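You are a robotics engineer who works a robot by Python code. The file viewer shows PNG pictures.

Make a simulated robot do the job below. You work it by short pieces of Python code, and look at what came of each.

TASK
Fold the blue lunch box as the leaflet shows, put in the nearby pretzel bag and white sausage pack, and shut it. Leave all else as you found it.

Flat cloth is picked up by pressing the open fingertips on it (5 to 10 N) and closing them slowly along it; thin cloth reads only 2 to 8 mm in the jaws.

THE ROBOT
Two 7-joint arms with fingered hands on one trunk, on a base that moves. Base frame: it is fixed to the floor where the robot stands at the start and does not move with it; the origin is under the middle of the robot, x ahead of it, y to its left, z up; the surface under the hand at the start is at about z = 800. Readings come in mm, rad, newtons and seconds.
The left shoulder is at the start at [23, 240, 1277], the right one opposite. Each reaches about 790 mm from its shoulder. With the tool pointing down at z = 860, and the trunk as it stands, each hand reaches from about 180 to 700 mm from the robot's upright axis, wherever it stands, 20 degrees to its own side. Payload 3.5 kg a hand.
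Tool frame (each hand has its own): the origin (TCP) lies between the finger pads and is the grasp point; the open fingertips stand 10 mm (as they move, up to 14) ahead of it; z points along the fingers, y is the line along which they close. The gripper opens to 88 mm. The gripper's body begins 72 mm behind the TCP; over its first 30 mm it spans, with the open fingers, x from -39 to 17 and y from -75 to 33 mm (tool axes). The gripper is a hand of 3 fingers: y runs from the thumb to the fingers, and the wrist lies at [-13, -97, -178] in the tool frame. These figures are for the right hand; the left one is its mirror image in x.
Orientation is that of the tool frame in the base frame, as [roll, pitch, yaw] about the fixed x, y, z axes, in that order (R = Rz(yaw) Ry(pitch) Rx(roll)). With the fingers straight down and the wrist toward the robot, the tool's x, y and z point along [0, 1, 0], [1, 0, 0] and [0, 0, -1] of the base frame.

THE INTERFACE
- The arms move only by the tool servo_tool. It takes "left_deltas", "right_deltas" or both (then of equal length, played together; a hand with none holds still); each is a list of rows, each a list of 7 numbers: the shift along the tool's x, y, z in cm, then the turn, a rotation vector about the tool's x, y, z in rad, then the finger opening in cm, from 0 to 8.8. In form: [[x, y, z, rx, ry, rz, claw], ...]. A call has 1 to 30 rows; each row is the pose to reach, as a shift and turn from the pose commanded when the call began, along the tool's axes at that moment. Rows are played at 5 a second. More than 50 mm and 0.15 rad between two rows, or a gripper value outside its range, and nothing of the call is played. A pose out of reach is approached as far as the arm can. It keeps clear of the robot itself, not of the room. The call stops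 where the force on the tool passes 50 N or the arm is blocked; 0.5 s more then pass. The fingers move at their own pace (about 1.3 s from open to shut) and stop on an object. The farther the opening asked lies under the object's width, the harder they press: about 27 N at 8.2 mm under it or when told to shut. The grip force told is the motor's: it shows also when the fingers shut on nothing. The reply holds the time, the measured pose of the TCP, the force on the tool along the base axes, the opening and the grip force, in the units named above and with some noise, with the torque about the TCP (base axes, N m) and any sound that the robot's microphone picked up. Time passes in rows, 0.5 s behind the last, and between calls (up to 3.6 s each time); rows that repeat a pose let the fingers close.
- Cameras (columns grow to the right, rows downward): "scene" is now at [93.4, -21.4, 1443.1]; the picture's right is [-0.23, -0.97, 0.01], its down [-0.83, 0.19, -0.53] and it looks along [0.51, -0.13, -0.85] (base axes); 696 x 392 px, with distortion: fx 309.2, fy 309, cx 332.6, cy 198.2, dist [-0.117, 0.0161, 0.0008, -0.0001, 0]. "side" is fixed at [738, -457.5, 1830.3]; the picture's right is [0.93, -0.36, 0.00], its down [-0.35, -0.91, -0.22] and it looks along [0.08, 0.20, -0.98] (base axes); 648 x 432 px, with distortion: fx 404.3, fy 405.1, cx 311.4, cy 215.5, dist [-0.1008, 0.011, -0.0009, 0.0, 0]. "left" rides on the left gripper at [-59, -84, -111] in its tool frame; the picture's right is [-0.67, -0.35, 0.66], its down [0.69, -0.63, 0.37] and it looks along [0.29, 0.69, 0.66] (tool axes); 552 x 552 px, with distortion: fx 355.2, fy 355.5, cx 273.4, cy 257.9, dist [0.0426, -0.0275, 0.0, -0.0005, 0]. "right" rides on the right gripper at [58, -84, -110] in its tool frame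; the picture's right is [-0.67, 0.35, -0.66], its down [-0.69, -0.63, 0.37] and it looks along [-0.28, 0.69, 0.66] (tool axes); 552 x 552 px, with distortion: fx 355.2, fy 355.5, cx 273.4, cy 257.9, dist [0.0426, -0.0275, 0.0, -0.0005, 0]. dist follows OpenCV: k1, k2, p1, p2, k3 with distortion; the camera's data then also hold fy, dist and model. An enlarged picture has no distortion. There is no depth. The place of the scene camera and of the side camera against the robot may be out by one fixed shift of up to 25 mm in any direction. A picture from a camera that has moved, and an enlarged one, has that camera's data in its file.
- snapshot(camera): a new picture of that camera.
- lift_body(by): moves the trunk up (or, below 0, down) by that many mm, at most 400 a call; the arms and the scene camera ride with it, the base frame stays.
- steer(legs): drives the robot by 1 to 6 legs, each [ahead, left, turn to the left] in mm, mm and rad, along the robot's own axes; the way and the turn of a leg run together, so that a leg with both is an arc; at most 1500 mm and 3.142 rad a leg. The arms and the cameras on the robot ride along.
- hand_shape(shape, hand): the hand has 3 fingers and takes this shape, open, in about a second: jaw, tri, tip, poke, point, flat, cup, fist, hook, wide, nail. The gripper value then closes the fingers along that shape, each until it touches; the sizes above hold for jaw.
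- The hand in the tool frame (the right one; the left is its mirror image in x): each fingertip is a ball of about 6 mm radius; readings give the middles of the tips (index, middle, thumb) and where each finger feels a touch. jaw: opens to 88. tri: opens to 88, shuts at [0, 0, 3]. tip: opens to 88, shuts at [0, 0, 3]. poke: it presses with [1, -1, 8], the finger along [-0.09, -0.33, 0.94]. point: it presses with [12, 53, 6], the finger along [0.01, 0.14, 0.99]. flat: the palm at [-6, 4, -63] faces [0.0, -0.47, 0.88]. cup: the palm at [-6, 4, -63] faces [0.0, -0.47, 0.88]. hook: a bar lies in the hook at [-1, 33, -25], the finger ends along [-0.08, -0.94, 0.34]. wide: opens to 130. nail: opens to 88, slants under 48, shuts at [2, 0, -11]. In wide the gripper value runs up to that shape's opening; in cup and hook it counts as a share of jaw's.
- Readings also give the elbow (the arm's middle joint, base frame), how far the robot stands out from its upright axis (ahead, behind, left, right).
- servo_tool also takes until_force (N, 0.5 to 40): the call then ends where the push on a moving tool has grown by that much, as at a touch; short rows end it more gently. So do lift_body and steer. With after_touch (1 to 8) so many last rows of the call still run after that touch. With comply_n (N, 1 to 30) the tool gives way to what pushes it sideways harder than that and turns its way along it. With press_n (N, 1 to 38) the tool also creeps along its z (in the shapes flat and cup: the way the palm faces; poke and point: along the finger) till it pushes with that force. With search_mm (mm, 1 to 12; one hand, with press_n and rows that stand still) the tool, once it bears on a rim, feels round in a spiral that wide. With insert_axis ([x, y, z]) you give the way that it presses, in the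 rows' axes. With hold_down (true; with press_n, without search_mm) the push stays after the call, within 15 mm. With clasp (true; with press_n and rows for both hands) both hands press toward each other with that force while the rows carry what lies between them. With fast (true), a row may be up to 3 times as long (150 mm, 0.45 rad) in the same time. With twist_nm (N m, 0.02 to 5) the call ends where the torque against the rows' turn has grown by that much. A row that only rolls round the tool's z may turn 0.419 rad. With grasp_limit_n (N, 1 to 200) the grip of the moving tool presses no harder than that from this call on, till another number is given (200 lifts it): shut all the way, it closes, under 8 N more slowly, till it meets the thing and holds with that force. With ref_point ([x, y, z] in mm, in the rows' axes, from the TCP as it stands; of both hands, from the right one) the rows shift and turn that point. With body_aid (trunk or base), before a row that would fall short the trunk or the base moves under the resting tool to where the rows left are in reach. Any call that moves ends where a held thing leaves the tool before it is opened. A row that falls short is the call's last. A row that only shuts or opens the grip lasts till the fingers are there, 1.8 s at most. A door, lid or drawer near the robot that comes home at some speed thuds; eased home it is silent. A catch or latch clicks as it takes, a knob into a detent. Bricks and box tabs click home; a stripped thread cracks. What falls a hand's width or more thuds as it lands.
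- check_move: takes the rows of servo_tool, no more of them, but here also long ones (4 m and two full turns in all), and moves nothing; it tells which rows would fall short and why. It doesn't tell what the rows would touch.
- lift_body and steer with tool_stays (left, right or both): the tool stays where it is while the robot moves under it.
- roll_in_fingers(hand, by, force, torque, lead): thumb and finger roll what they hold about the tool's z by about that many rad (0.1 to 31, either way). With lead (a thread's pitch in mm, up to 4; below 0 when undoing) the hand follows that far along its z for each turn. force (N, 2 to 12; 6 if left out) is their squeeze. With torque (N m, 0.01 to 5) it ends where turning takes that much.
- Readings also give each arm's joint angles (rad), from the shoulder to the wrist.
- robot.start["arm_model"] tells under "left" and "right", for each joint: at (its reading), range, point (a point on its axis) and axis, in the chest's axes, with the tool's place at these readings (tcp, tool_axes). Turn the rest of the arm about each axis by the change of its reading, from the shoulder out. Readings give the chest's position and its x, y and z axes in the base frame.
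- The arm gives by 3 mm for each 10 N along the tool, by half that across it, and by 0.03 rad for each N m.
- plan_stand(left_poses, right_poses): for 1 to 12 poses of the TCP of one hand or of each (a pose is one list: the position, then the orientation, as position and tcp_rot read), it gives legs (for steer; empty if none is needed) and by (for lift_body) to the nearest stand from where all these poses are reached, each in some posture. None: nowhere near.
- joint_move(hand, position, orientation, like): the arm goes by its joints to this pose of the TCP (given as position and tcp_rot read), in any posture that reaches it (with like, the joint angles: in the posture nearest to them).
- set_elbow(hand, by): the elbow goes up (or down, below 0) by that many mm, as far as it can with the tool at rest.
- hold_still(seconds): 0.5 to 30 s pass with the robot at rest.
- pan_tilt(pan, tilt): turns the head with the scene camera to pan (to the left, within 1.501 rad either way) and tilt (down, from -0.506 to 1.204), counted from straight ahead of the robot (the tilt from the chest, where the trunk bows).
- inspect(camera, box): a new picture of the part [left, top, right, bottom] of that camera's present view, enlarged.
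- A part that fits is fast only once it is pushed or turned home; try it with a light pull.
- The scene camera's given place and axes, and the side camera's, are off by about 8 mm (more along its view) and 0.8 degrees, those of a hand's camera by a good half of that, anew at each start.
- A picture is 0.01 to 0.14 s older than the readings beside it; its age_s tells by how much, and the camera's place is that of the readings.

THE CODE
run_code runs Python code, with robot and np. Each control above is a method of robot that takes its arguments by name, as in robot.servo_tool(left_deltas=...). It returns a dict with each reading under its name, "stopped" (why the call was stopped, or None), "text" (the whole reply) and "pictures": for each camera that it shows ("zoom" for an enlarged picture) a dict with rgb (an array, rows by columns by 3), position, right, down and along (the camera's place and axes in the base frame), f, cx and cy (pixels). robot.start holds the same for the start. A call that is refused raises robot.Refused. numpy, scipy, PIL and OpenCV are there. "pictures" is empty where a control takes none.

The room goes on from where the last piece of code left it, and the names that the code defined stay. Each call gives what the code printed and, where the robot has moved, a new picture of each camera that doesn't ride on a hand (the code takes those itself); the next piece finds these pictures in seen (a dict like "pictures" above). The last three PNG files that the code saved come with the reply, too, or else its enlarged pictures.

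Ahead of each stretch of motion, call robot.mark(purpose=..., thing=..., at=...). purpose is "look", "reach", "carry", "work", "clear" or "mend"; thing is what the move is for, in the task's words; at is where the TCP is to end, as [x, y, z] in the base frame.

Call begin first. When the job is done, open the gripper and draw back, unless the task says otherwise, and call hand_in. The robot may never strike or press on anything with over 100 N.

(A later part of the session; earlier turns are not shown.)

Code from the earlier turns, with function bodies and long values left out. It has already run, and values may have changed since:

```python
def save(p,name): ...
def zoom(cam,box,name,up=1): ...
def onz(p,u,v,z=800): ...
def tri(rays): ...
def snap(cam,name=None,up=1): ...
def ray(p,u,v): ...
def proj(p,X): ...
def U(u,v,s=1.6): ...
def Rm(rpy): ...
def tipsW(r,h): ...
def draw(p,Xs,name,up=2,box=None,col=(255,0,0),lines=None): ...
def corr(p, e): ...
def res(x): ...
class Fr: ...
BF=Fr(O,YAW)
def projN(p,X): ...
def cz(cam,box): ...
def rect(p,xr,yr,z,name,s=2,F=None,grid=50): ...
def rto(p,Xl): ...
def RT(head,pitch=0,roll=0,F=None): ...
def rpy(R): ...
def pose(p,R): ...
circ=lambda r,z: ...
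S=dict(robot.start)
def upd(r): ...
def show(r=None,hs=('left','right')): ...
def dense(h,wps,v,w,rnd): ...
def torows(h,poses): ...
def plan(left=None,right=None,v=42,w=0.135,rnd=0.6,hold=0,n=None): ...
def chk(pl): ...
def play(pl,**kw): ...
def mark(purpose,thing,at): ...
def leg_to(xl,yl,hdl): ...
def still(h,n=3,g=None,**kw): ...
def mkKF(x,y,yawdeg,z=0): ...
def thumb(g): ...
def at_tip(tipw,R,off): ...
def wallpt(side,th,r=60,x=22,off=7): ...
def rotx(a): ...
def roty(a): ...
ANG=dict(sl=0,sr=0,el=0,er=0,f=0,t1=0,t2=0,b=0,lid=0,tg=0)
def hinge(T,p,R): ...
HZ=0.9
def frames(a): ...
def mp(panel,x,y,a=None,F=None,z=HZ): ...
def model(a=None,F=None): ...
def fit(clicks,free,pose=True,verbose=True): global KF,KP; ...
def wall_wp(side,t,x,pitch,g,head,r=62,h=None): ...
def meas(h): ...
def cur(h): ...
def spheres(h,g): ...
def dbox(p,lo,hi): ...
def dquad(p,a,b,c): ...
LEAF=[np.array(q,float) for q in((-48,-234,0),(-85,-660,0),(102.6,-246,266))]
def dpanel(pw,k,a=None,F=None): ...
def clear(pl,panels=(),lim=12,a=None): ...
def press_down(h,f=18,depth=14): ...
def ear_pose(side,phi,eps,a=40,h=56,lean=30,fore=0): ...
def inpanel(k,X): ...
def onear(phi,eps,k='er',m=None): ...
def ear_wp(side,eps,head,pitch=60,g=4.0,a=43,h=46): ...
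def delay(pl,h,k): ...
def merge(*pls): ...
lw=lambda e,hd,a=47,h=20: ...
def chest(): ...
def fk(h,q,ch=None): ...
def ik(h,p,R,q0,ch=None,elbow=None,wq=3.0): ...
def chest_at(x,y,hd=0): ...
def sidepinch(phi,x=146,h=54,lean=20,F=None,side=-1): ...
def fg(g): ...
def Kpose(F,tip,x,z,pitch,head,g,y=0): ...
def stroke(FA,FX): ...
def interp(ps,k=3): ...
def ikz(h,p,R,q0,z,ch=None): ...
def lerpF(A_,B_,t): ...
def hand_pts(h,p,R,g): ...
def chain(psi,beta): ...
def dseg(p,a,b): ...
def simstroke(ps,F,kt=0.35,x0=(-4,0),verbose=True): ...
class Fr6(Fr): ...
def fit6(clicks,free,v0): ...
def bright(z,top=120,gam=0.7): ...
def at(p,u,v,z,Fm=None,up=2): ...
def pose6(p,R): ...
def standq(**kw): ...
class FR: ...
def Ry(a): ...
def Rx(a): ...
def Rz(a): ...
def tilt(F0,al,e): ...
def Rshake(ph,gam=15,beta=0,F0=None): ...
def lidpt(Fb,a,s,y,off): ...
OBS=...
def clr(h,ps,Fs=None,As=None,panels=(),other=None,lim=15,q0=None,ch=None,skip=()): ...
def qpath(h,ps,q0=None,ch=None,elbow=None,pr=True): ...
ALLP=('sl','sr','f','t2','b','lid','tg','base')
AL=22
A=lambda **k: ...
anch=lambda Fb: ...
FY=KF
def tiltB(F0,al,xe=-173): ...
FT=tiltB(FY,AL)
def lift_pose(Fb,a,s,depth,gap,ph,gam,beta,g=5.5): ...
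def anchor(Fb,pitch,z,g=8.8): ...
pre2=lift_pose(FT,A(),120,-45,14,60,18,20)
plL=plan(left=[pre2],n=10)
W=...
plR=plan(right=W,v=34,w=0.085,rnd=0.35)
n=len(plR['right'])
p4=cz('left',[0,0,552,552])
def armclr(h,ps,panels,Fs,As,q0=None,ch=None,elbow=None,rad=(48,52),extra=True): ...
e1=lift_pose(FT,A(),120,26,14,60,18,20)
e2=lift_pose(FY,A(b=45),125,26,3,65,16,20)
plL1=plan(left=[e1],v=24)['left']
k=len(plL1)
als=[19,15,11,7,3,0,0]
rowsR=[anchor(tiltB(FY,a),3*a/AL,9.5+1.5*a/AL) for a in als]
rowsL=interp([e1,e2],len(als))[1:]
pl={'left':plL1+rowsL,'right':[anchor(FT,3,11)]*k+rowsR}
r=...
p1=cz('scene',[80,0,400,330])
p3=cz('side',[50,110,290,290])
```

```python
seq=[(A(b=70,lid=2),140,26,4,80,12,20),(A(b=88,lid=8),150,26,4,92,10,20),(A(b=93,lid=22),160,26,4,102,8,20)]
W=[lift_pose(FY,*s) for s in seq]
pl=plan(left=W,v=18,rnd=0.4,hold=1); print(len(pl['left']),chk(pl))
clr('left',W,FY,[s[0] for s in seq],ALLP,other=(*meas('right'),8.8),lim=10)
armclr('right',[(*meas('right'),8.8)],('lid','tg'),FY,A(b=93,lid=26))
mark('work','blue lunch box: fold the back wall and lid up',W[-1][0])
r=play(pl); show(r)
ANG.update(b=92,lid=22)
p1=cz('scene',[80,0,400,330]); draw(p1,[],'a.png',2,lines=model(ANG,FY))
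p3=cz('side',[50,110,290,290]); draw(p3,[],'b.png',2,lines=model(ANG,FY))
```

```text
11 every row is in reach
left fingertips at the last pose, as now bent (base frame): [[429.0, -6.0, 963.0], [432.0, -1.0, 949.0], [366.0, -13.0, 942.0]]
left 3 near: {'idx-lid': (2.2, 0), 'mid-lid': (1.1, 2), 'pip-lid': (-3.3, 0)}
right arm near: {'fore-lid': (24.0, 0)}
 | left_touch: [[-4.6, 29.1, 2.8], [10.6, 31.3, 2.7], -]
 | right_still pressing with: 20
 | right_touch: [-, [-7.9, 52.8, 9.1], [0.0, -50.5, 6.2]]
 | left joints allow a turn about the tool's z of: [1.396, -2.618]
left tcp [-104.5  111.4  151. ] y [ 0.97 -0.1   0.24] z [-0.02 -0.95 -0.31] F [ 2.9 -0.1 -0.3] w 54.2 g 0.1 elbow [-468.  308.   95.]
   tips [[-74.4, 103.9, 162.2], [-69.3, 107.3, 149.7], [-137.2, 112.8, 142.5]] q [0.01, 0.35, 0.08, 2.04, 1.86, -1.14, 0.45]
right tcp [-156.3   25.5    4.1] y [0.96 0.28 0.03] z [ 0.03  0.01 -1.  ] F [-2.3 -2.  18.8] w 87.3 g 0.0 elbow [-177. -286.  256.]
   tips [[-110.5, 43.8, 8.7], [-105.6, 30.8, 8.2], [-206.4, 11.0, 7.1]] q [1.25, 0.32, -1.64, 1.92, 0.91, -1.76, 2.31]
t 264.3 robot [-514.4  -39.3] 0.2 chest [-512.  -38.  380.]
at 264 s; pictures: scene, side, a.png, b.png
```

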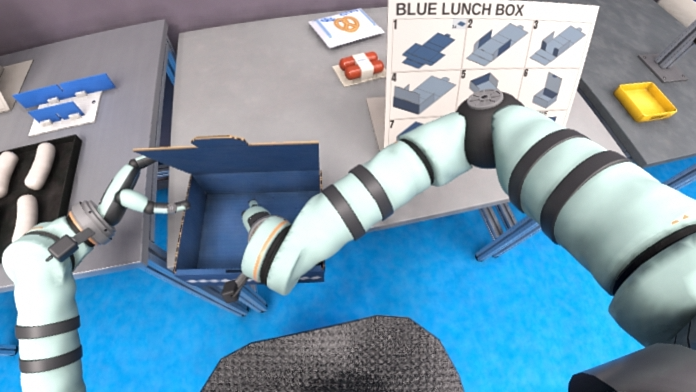

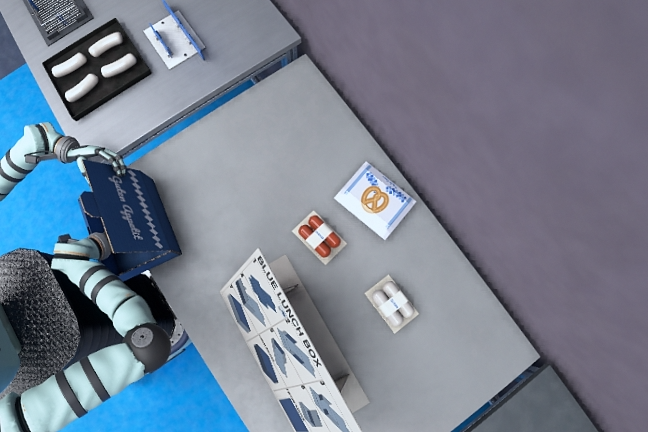

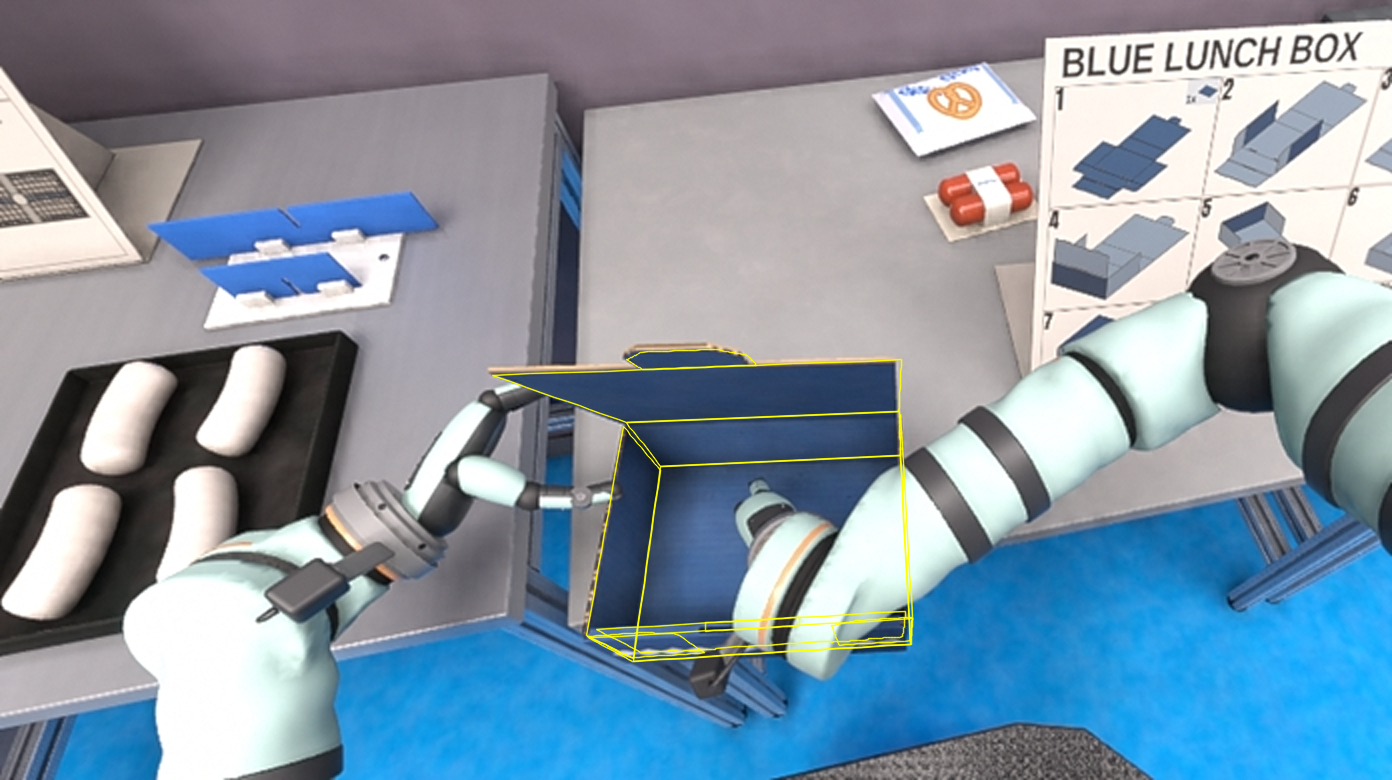

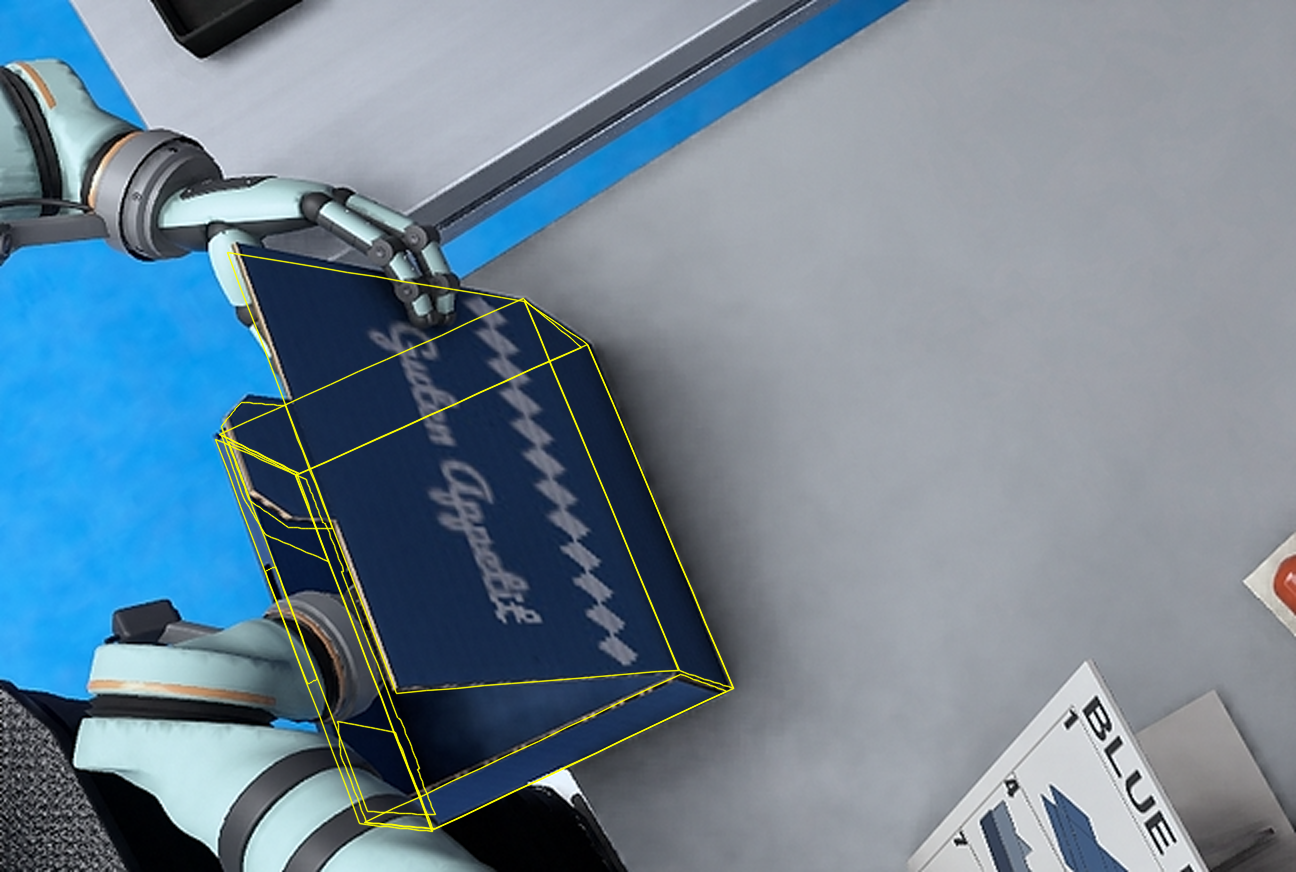

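```python
def pinchA(a,s,depth,g,gam=6,Fb=None,dph=0):
    Fb=Fb or FY; R=Rshake(a['b']+a['lid']+dph,gam,0,Fb); return (lidpt(Fb,a,s,112-depth,0)-2*R[:,2],R,g)
W=[lift_pose(FY,A(b=80,lid=16),180,26,4,92,8,16,5.8),lift_pose(FY,A(b=62,lid=10),205,28,4,75,8,8,6.4),pinchA(A(b=50,lid=7),225,32,7.0,dph=4)]
pl=plan(left=W,v=28,rnd=0.5); print(len(pl['left']),chk(pl))
armclr('left',pl['left'],(),FY,ANG); clr('left',W[-1:],FY,A(b=50,lid=7),ALLP)
mark('reach','blue lunch box: top corner of the lid, to hold it for the tongue',W[-1][0])
r=play(pl); show(r)
ANG.update(b=50,lid=7)
p1=cz('scene',[80,0,400,260]); draw(p1,[],'a.png',2,lines=model(ANG,FY))
p3=cz('side',[60,100,270,280]); draw(p3,[],'b.png',2,lines=model(ANG,FY))
```

```text
9 every row is in reach
left fingertips at the last pose, as now bent (base frame): [[620.0, 7.0, 972.0], [615.0, 7.0, 959.0], [560.0, -4.0, 1000.0]]
left arm near: {}
left 1 near: {}
 | right_still pressing with: 20
 | right_touch: [-, [-8.0, 52.5, 10.0], [0.1, -49.7, 6.4]]
 | left joints allow a turn about the tool's z of: [1.571, -1.396]
left tcp [ 81.2  75.5 182.6] y [ 0.87 -0.03 -0.49] z [-0.06 -1.   -0.05] F [ 0.6  0.3 -0.4] w 67.5 g 0.1 elbow [-275.  305.  166.]
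   tips [[118.2, 70.2, 167.5], [112.2, 72.0, 155.5], [45.3, 74.4, 201.8]] q [0.66, 0.45, -0.11, 1.4, 1.77, -1.22, 1.36]
right tcp [-156.4   25.3    3.4] y [0.96 0.27 0.03] z [ 0.03  0.   -1.  ] F [-0.8 -1.6 20. ] w 87.8 g 0.0 elbow [-179. -282.  260.]
   tips [[-110.3, 43.5, 8.6], [-105.4, 29.6, 6.6], [-204.6, 11.6, 6.9]] q [1.25, 0.32, -1.64, 1.92, 0.9, -1.76, 2.31]
t 266.6 robot [-514.4  -39.3] 0.2 chest [-512.  -38.  381.]
at 267 s; pictures: scene, side, a.png, b.png
```

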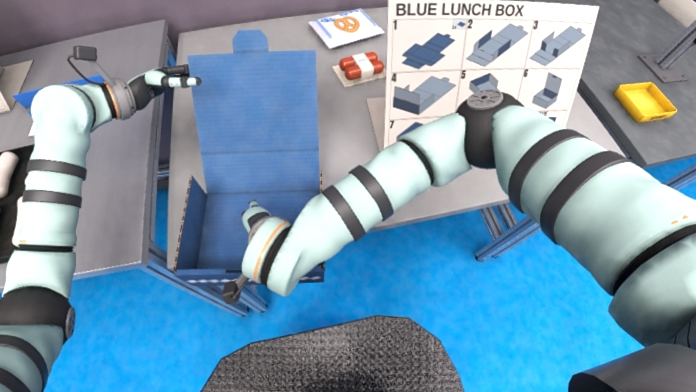

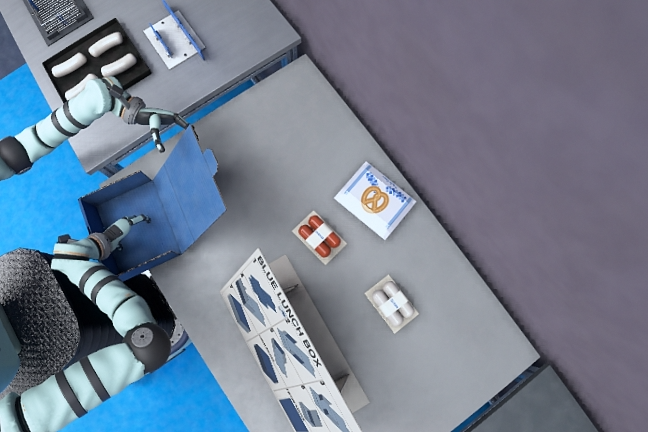

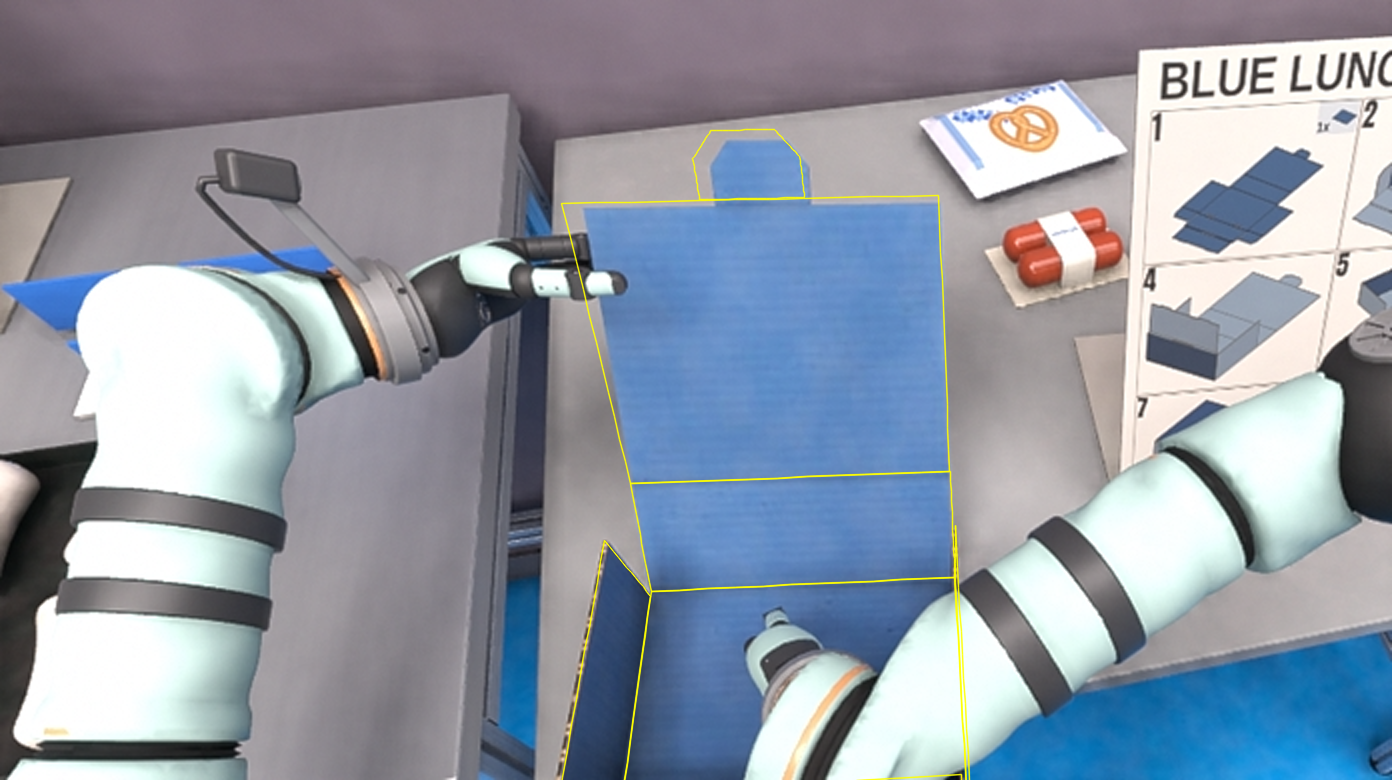

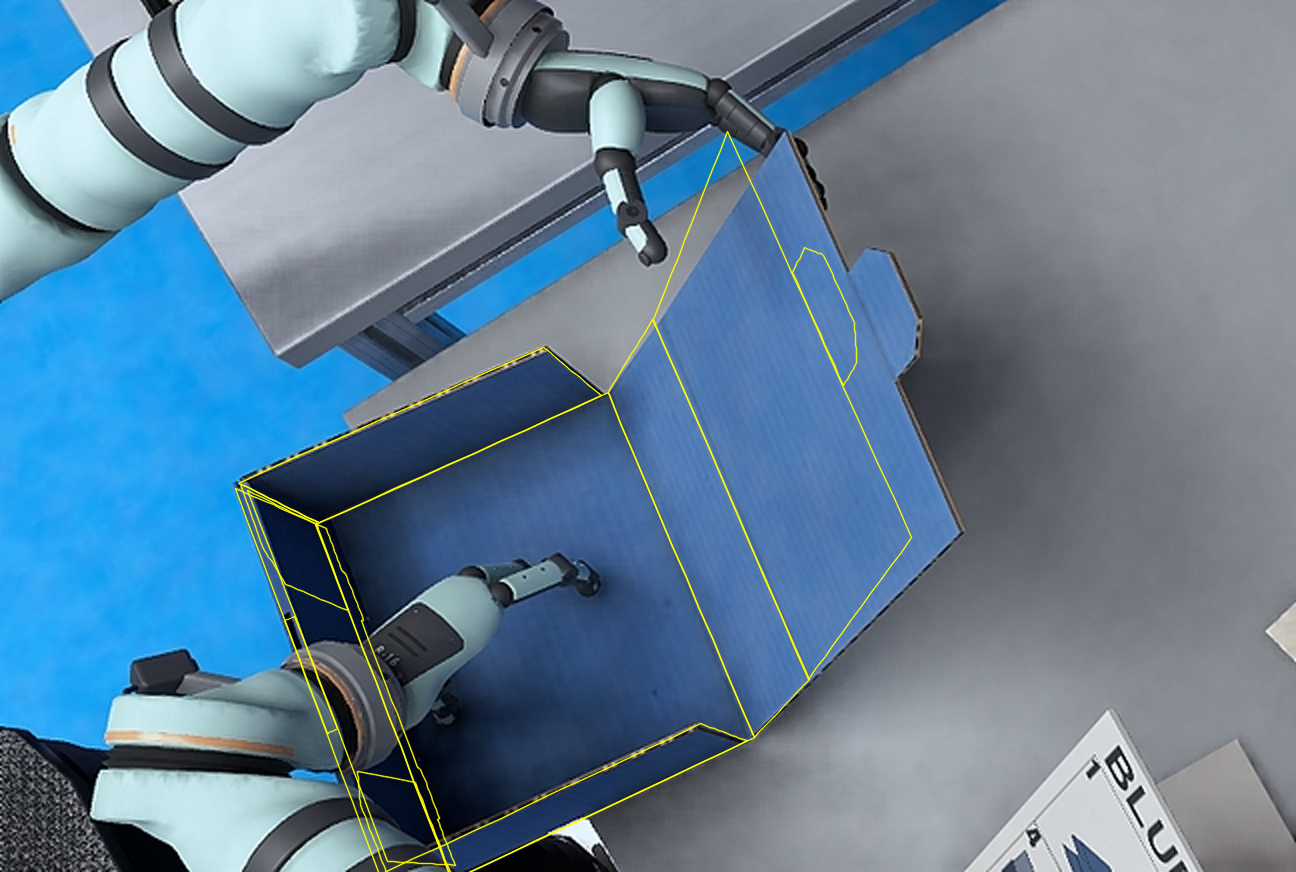

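```python
KF=FY
fit([(p3,2,[('lid',434,111.5,786,131),('lid',434,-111.5,963,532),('tg',470,18,892,252),('tg',470,-18,922,320),('b',258,-112,812,679),('tg',434.5,31,849,271),('tg',434.5,-31,899,379)]),
     (p1,2,[('lid',434,111.5,584,208),('lid',434,-111.5,939,202),('tg',470,18,729,141),('tg',470,-18,786,140),('b',258,112,634,486)])],['b','lid','tg'],pose=True)
draw(p1,[],'a.png',2,lines=model()); draw(p3,[],'b.png',2,lines=model())
print('tips in lid',[inpanel('lid',t).round(1) for t in tipsW(S,'left')])
```

```text
pose [-236.8   45.3   -9.4] {'sl': 87.5, 'sr': 89.4, 'el': 90.0, 'er': 90.0, 'f': 90.0, 't1': 88.0, 't2': 92.0, 'b': 45.0, 'lid': 3.6, 'tg': -1.2} 
res [-0.   0.4  0.5 -1.   0.1  0.4 -0.  -0.8  0.2  0.9 -0.2 -0.2 -0.4  1.1  0.2  0.1  0.5  0.2 -1.   0.1  0.3  0.3 -0.8 -1.3]
tips in lid [array([413.9,  82.8, -10.5]), array([400.8,  83.6, -13.8]), array([391.6,  75. ,  66.6])]
at 267 s; pictures: a.png, b.png
```

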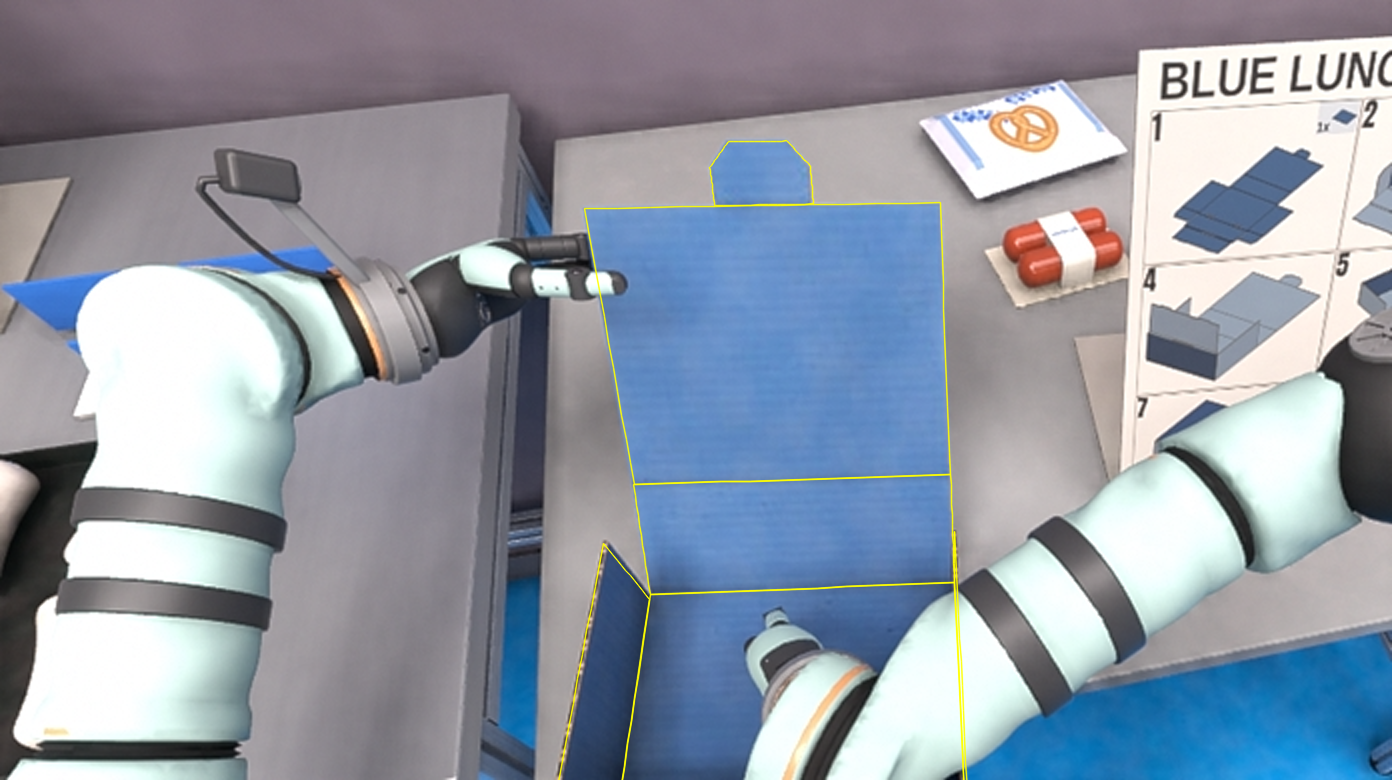

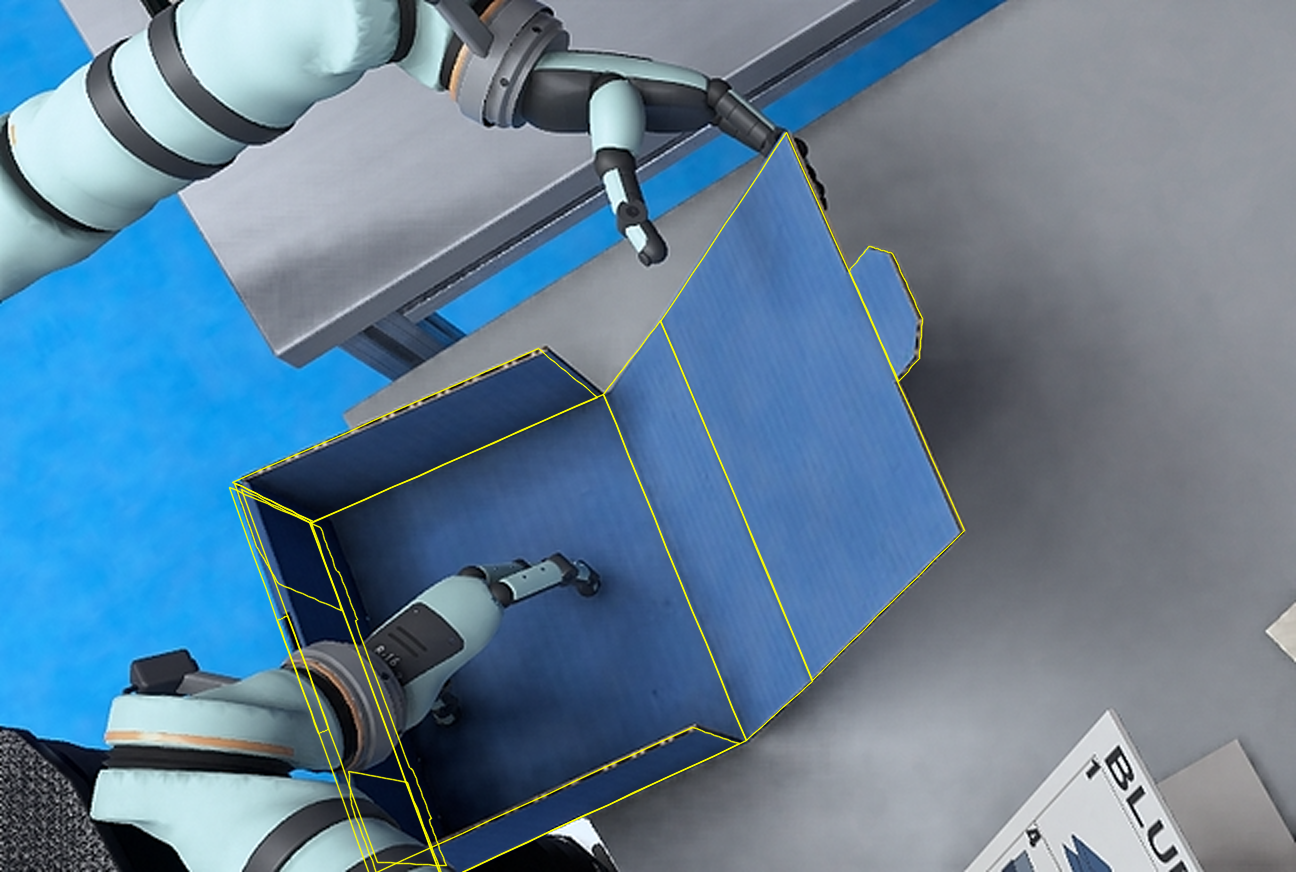

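```python
FY=KF; aA=A(b=48,lid=5,tg=0)
PA=pinchA(aA,238,50,0.0)
pl=plan(left=[(PA[0]+PA[1]@np.array([0,-4,-2.]),PA[1],3.5),PA],v=14,hold=2); print(len(pl['left']),chk(pl))
def tgpt(a,Fb,th,rho,y,gap): return mp('tg',434.5+rho,y,{**a,'tg':th},Fb,z=HZ-6.85-gap)
def hookB(a,Fb,th,rho,gap,pitch,g=5.5,y=4,head=22):
    R=RT(head,pitch,F=Fb); return (at_tip(tgpt(a,Fb,th,rho,y,gap),R,fg(g)),R,g)
h0=hookB(aA,FY,0,22,9,4)
WR=[anchor(FY,2,30),(FY.w((105,-8,140)),RT(25,6,F=FY),7.5),(FY.w((230,-10,262)),RT(24,8,F=FY),6),(h0[0]+FY.R@np.array([12,0,50]),RT(22,6,F=FY),5.5),(h0[0]+FY.R@np.array([8,0,12]),h0[1],5.5,14),h0+(10,)]
plR=plan(right=WR,v=42); print(len(plR['right']),chk(plR))
clr('right',plR['right'],FY,aA,ALLP[:-1],other=PA,lim=14); qs=armclr('right',plR['right'],('lid','tg'),FY,aA); print(qs[-1].round(2))
HB=[hookB(aA,FY,th,24,0,pt) for th,pt in((0,4),(30,5),(60,6),(90,8),(120,10),(140,10))]
clr('right',HB,FY,[{**aA,'tg':t} for t in(0,30,60,90,120,140)],('lid','tg'),other=PA,lim=14)
```

```text
8 every row is in reach
left fingertips at the last pose, as now bent (base frame): [[642.0, -9.0, 967.0], [634.0, -9.0, 956.0], [575.0, -21.0, 1012.0]]
16 every row is in reach
right fingertips at the last pose, as now bent (base frame): [[663.0, -56.0, 1002.0], [671.0, -68.0, 1000.0], [577.0, -105.0, 999.0]]
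right 16 near: {'idx-tg': (3.7, 13), 'mid-tg': (8.8, 13), 'pip-tg': (4.0, 15)}
right arm near: {}
[ 1.52  0.5  -1.17  1.38  1.28 -1.45  1.46]
right 6 near: {'idx-tg': (-3.0, 1), 'mid-tg': (-2.3, 5), 'pip-tg': (8.0, 0), 'mid-lid': (9.7, 5)}
at 267 s; pictures: scene, side
```

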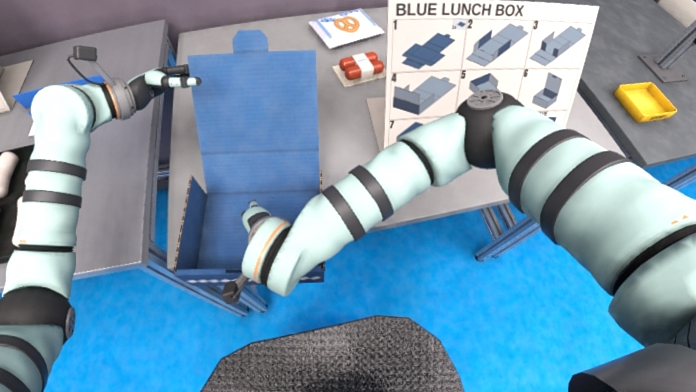

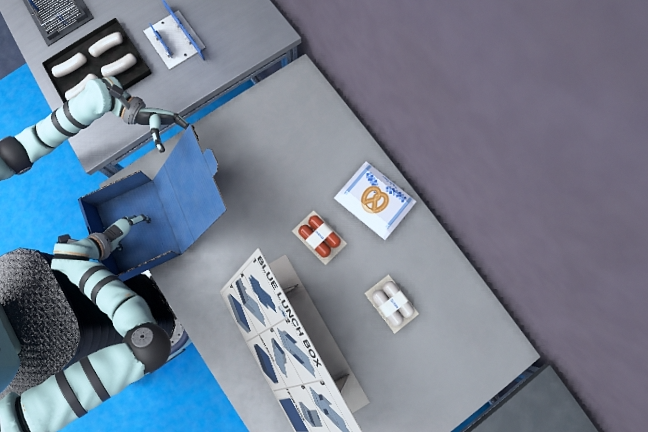

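```python
mark('reach','blue lunch box: pinch the lid beside the tongue',PA[0])
r=play(pl); show(r,('left',))
WR2=[(meas('right')[0]+[0,0,14],anchor(FY,2,30)[1],8.8,14)]+WR[1:3]+[(h0[0]+FY.R@np.array([12,0,52]),RT(22,6,F=FY),5.5)]
plR=plan(right=WR2,v=42)
mark('reach','blue lunch box: tongue',WR2[-1][0])
r=play(plR); show(r)
ANG.update(aA)
p1=cz('scene',[120,0,400,300]); draw(p1,[],'a.png',2,lines=model())
p3=cz('side',[60,100,270,280]); draw(p3,[],'b.png',2,lines=model())
p4=cz('left',[60,60,460,460]); draw(p4,[],'c.png',2,lines=model())
```

```text
| left_mean force: [0.33, -0.37, 0.23]
 | left_touch: [[-4.8, -0.1, 2.9], [6.9, -0.4, 3.0], [-1.2, -2.9, 1.9]]
 | right_mean force: [-0.92, -1.57, 19.82]
 | right_still pressing with: 20
 | right_touch: [-, [-7.9, 52.8, 9.2], [1.1, -52.5, 5.9]]
 | left joints allow a turn about the tool's z of: [1.571, -1.222]
left tcp [ 95.9  54.1 184.7] y [ 0.8  -0.03 -0.6 ] z [-0.08 -0.99 -0.06] F [-1.9 -0.3  0.2] w 0.1 g 26.5 elbow [-249.  298.  182.]
   tips [[100.5, 49.9, 186.5], [93.9, 51.6, 175.8], [91.5, 52.5, 189.4]] q [0.76, 0.45, -0.18, 1.31, 1.76, -1.26, 1.52]
t 269.1 robot [-514.4  -39.3] 0.2 chest [-511.  -38.  381.]
 | left_touch: [[-5.0, 0.3, 2.6], [7.7, 0.6, 2.6], [-0.5, -2.7, 2.3]]
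 | right joints allow a turn about the tool's z of: [1.222, -1.396]
left tcp [ 96.9  54.1 185.7] y [ 0.8  -0.02 -0.6 ] z [-0.08 -1.   -0.06] F [0.2 0.3 0.1] w 0.1 g 27.0 elbow [-249.  298.  185.]
   tips [[102.4, 49.5, 188.3], [94.9, 51.6, 176.8], [92.5, 52.6, 190.4]] q [0.76, 0.44, -0.17, 1.32, 1.75, -1.28, 1.53]
right tcp [104.9 -18.3 251.3] y [0.97 0.22 0.08] z [ 0.07  0.02 -1.  ] F [ 0.3  0.3 -0.7] w 54.5 g 0.0 elbow [-147. -303.  391.]
   tips [[136.4, -5.5, 250.1], [139.3, -19.3, 250.9], [71.5, -25.3, 246.3]] q [1.59, 0.5, -1.12, 1.33, 1.36, -1.5, 1.4]
t 272.3 robot [-514.4  -39.3] 0.2 chest [-506.  -38.  380.]
at 272 s; pictures: scene, side, a.png, b.png, c.png
```

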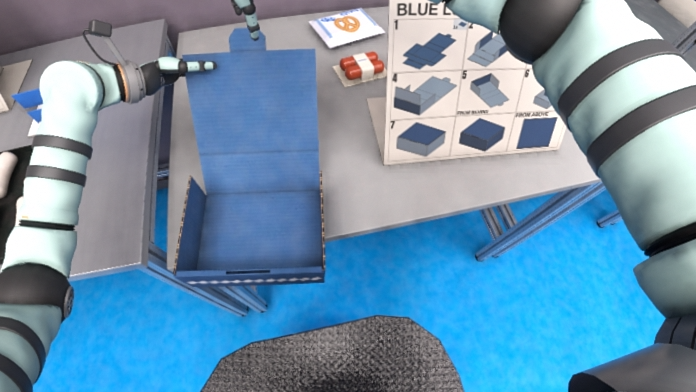

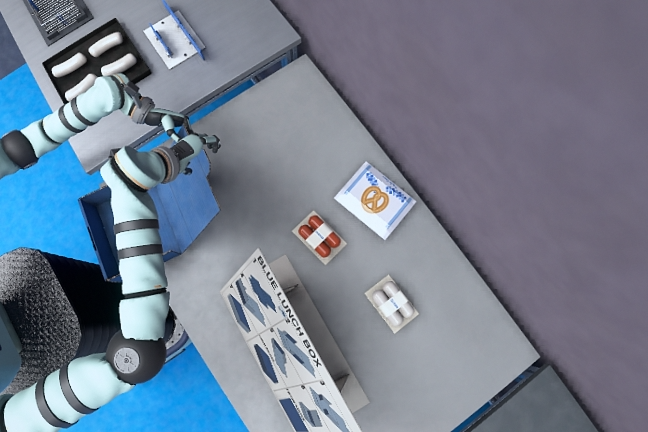

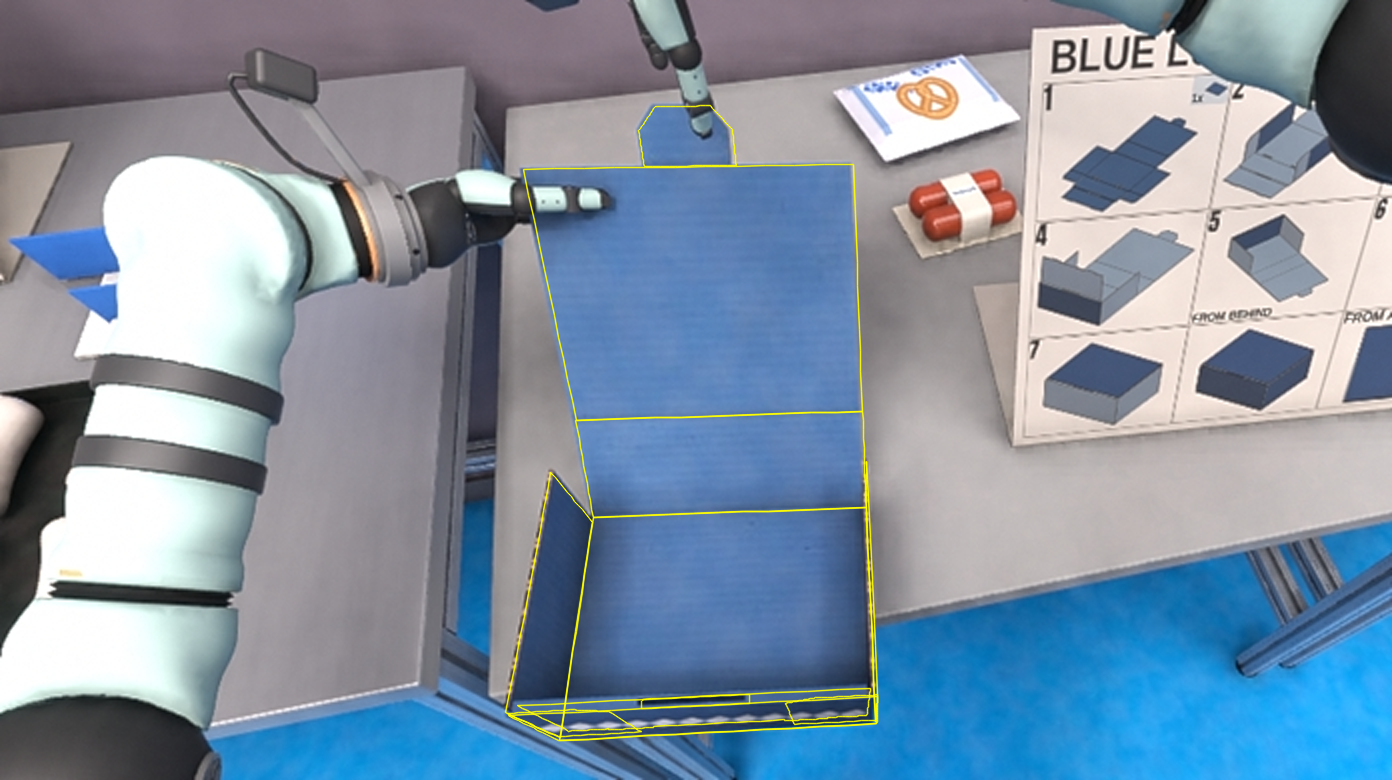

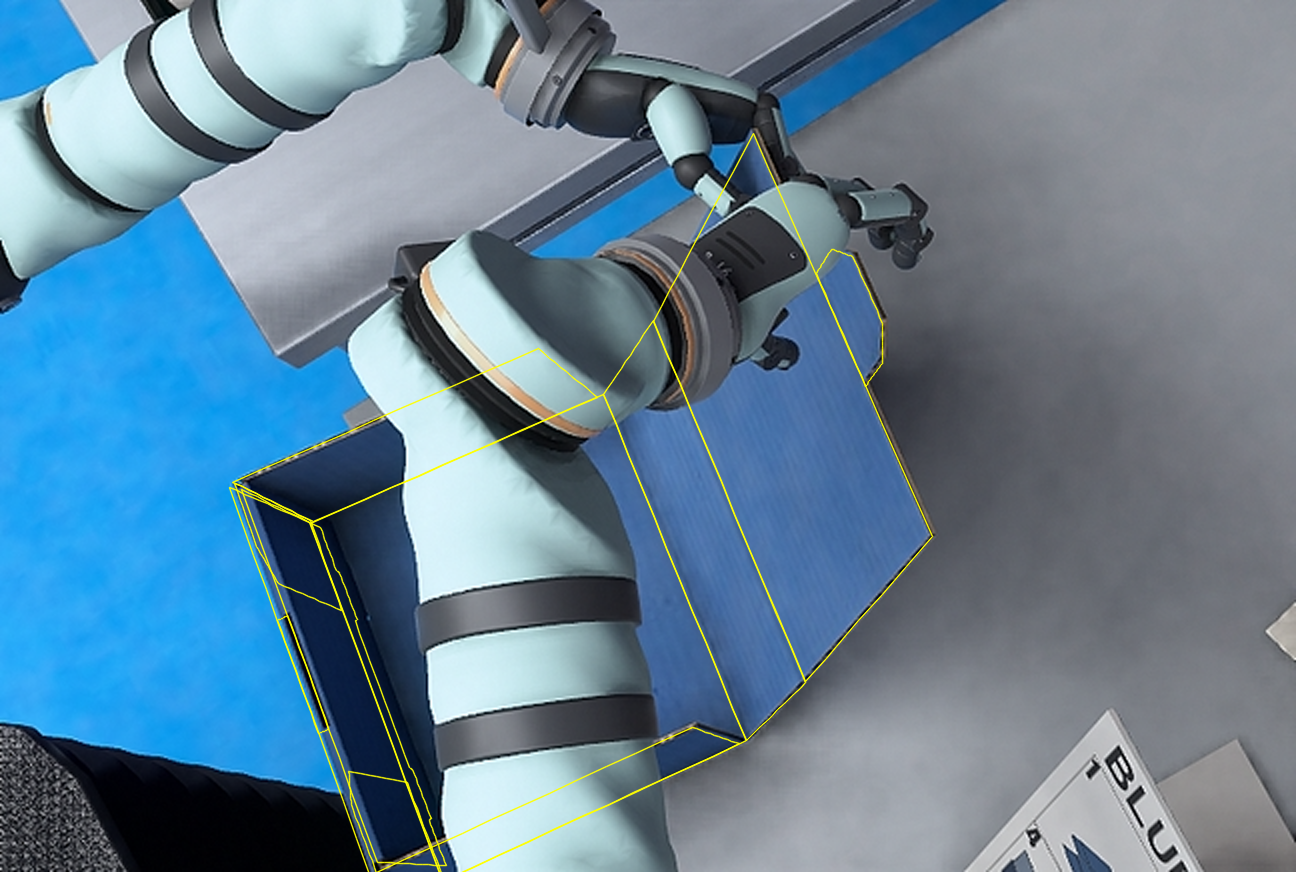

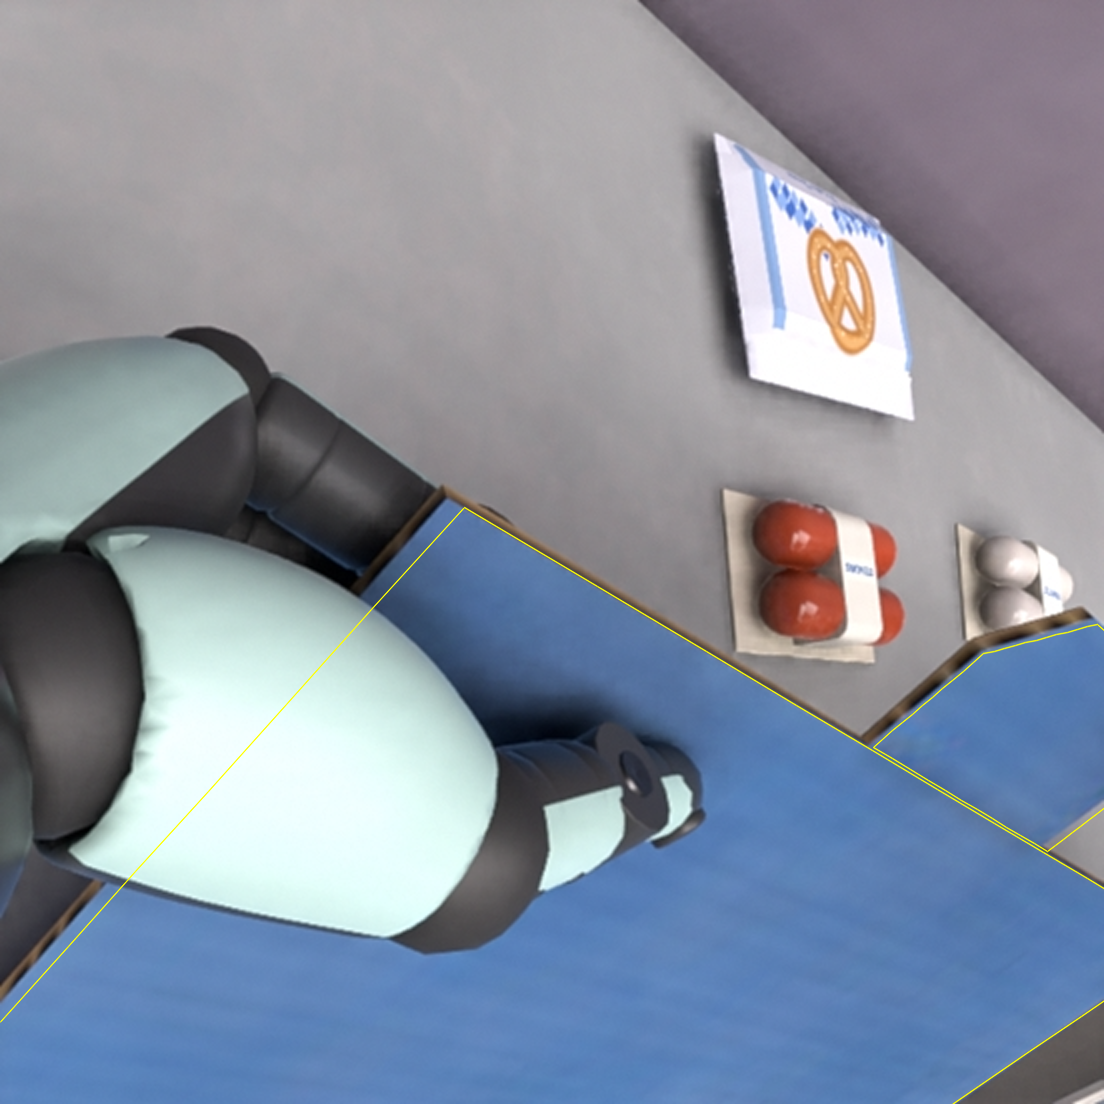

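```python
bagL=cz('left',[400,110,535,290]); bagR0=cz('right',[0,0,552,552]); draw(bagR0,[],'c.png',2)
HB=[hookB(aA,FY,th,24,0,pt,y=8) for th,pt in((0,4),(20,5),(40,5),(60,6),(80,7),(100,8))]
h0=hookB(aA,FY,0,22,9,4,y=8)
W=[(h0[0]+FY.R@np.array([8,0,14]),h0[1],5.5,16),h0+(11,)]+[h+(7,) for h in HB]
pl=plan(right=W,rnd=0.35); print(len(pl['right']),chk(pl))
mark('work','blue lunch box: fold the tongue inward',W[-1][0])
r=play(pl); show(r)
ANG.update(tg=100)
p1=cz('scene',[120,0,400,300]); draw(p1,[],'a.png',2,lines=model())
p4=cz('left',[152,60,552,460]); draw(p4,[],'b.png',2,lines=model())
```

```text
12 every row is in reach
right fingertips at the last pose, as now bent (base frame): [[602.0, -64.0, 1022.0], [609.0, -76.0, 1022.0], [545.0, -98.0, 1013.0]]
 | left_touch: [[-5.7, 0.1, 2.4], [8.2, 0.2, 2.1], [-0.9, -3.1, 3.0]]
 | right_touch: [[6.6, 30.5, 6.3], -, -]
 | right joints allow a turn about the tool's z of: [1.047, -2.094]
left tcp [ 96.8  54.1 185.5] y [ 0.8  -0.03 -0.6 ] z [-0.08 -0.99 -0.06] F [-0.3 -0.   0.6] w 0.1 g 27.5 elbow [-252.  294.  182.]
   tips [[102.3, 49.4, 188.1], [94.8, 51.6, 176.6], [92.4, 52.5, 190.2]] q [0.76, 0.44, -0.17, 1.32, 1.75, -1.28, 1.52]
right tcp [ 48.1  -5.2 219.1] y [0.97 0.21 0.14] z [ 0.14  0.03 -0.99] F [1.5 0.9 1.2] w 54.6 g 0.0 elbow [-149. -319.  373.]
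   tips [[78.8, 7.0, 220.1], [82.4, -6.5, 220.9], [15.0, -11.9, 211.9]] q [1.52, 0.55, -1.2, 1.64, 1.22, -1.58, 1.71]
t 275.2 robot [-514.4  -39.3] 0.2 chest [-508.  -37.  382.]
at 275 s; pictures: scene, side, c.png, a.png, b.png
```

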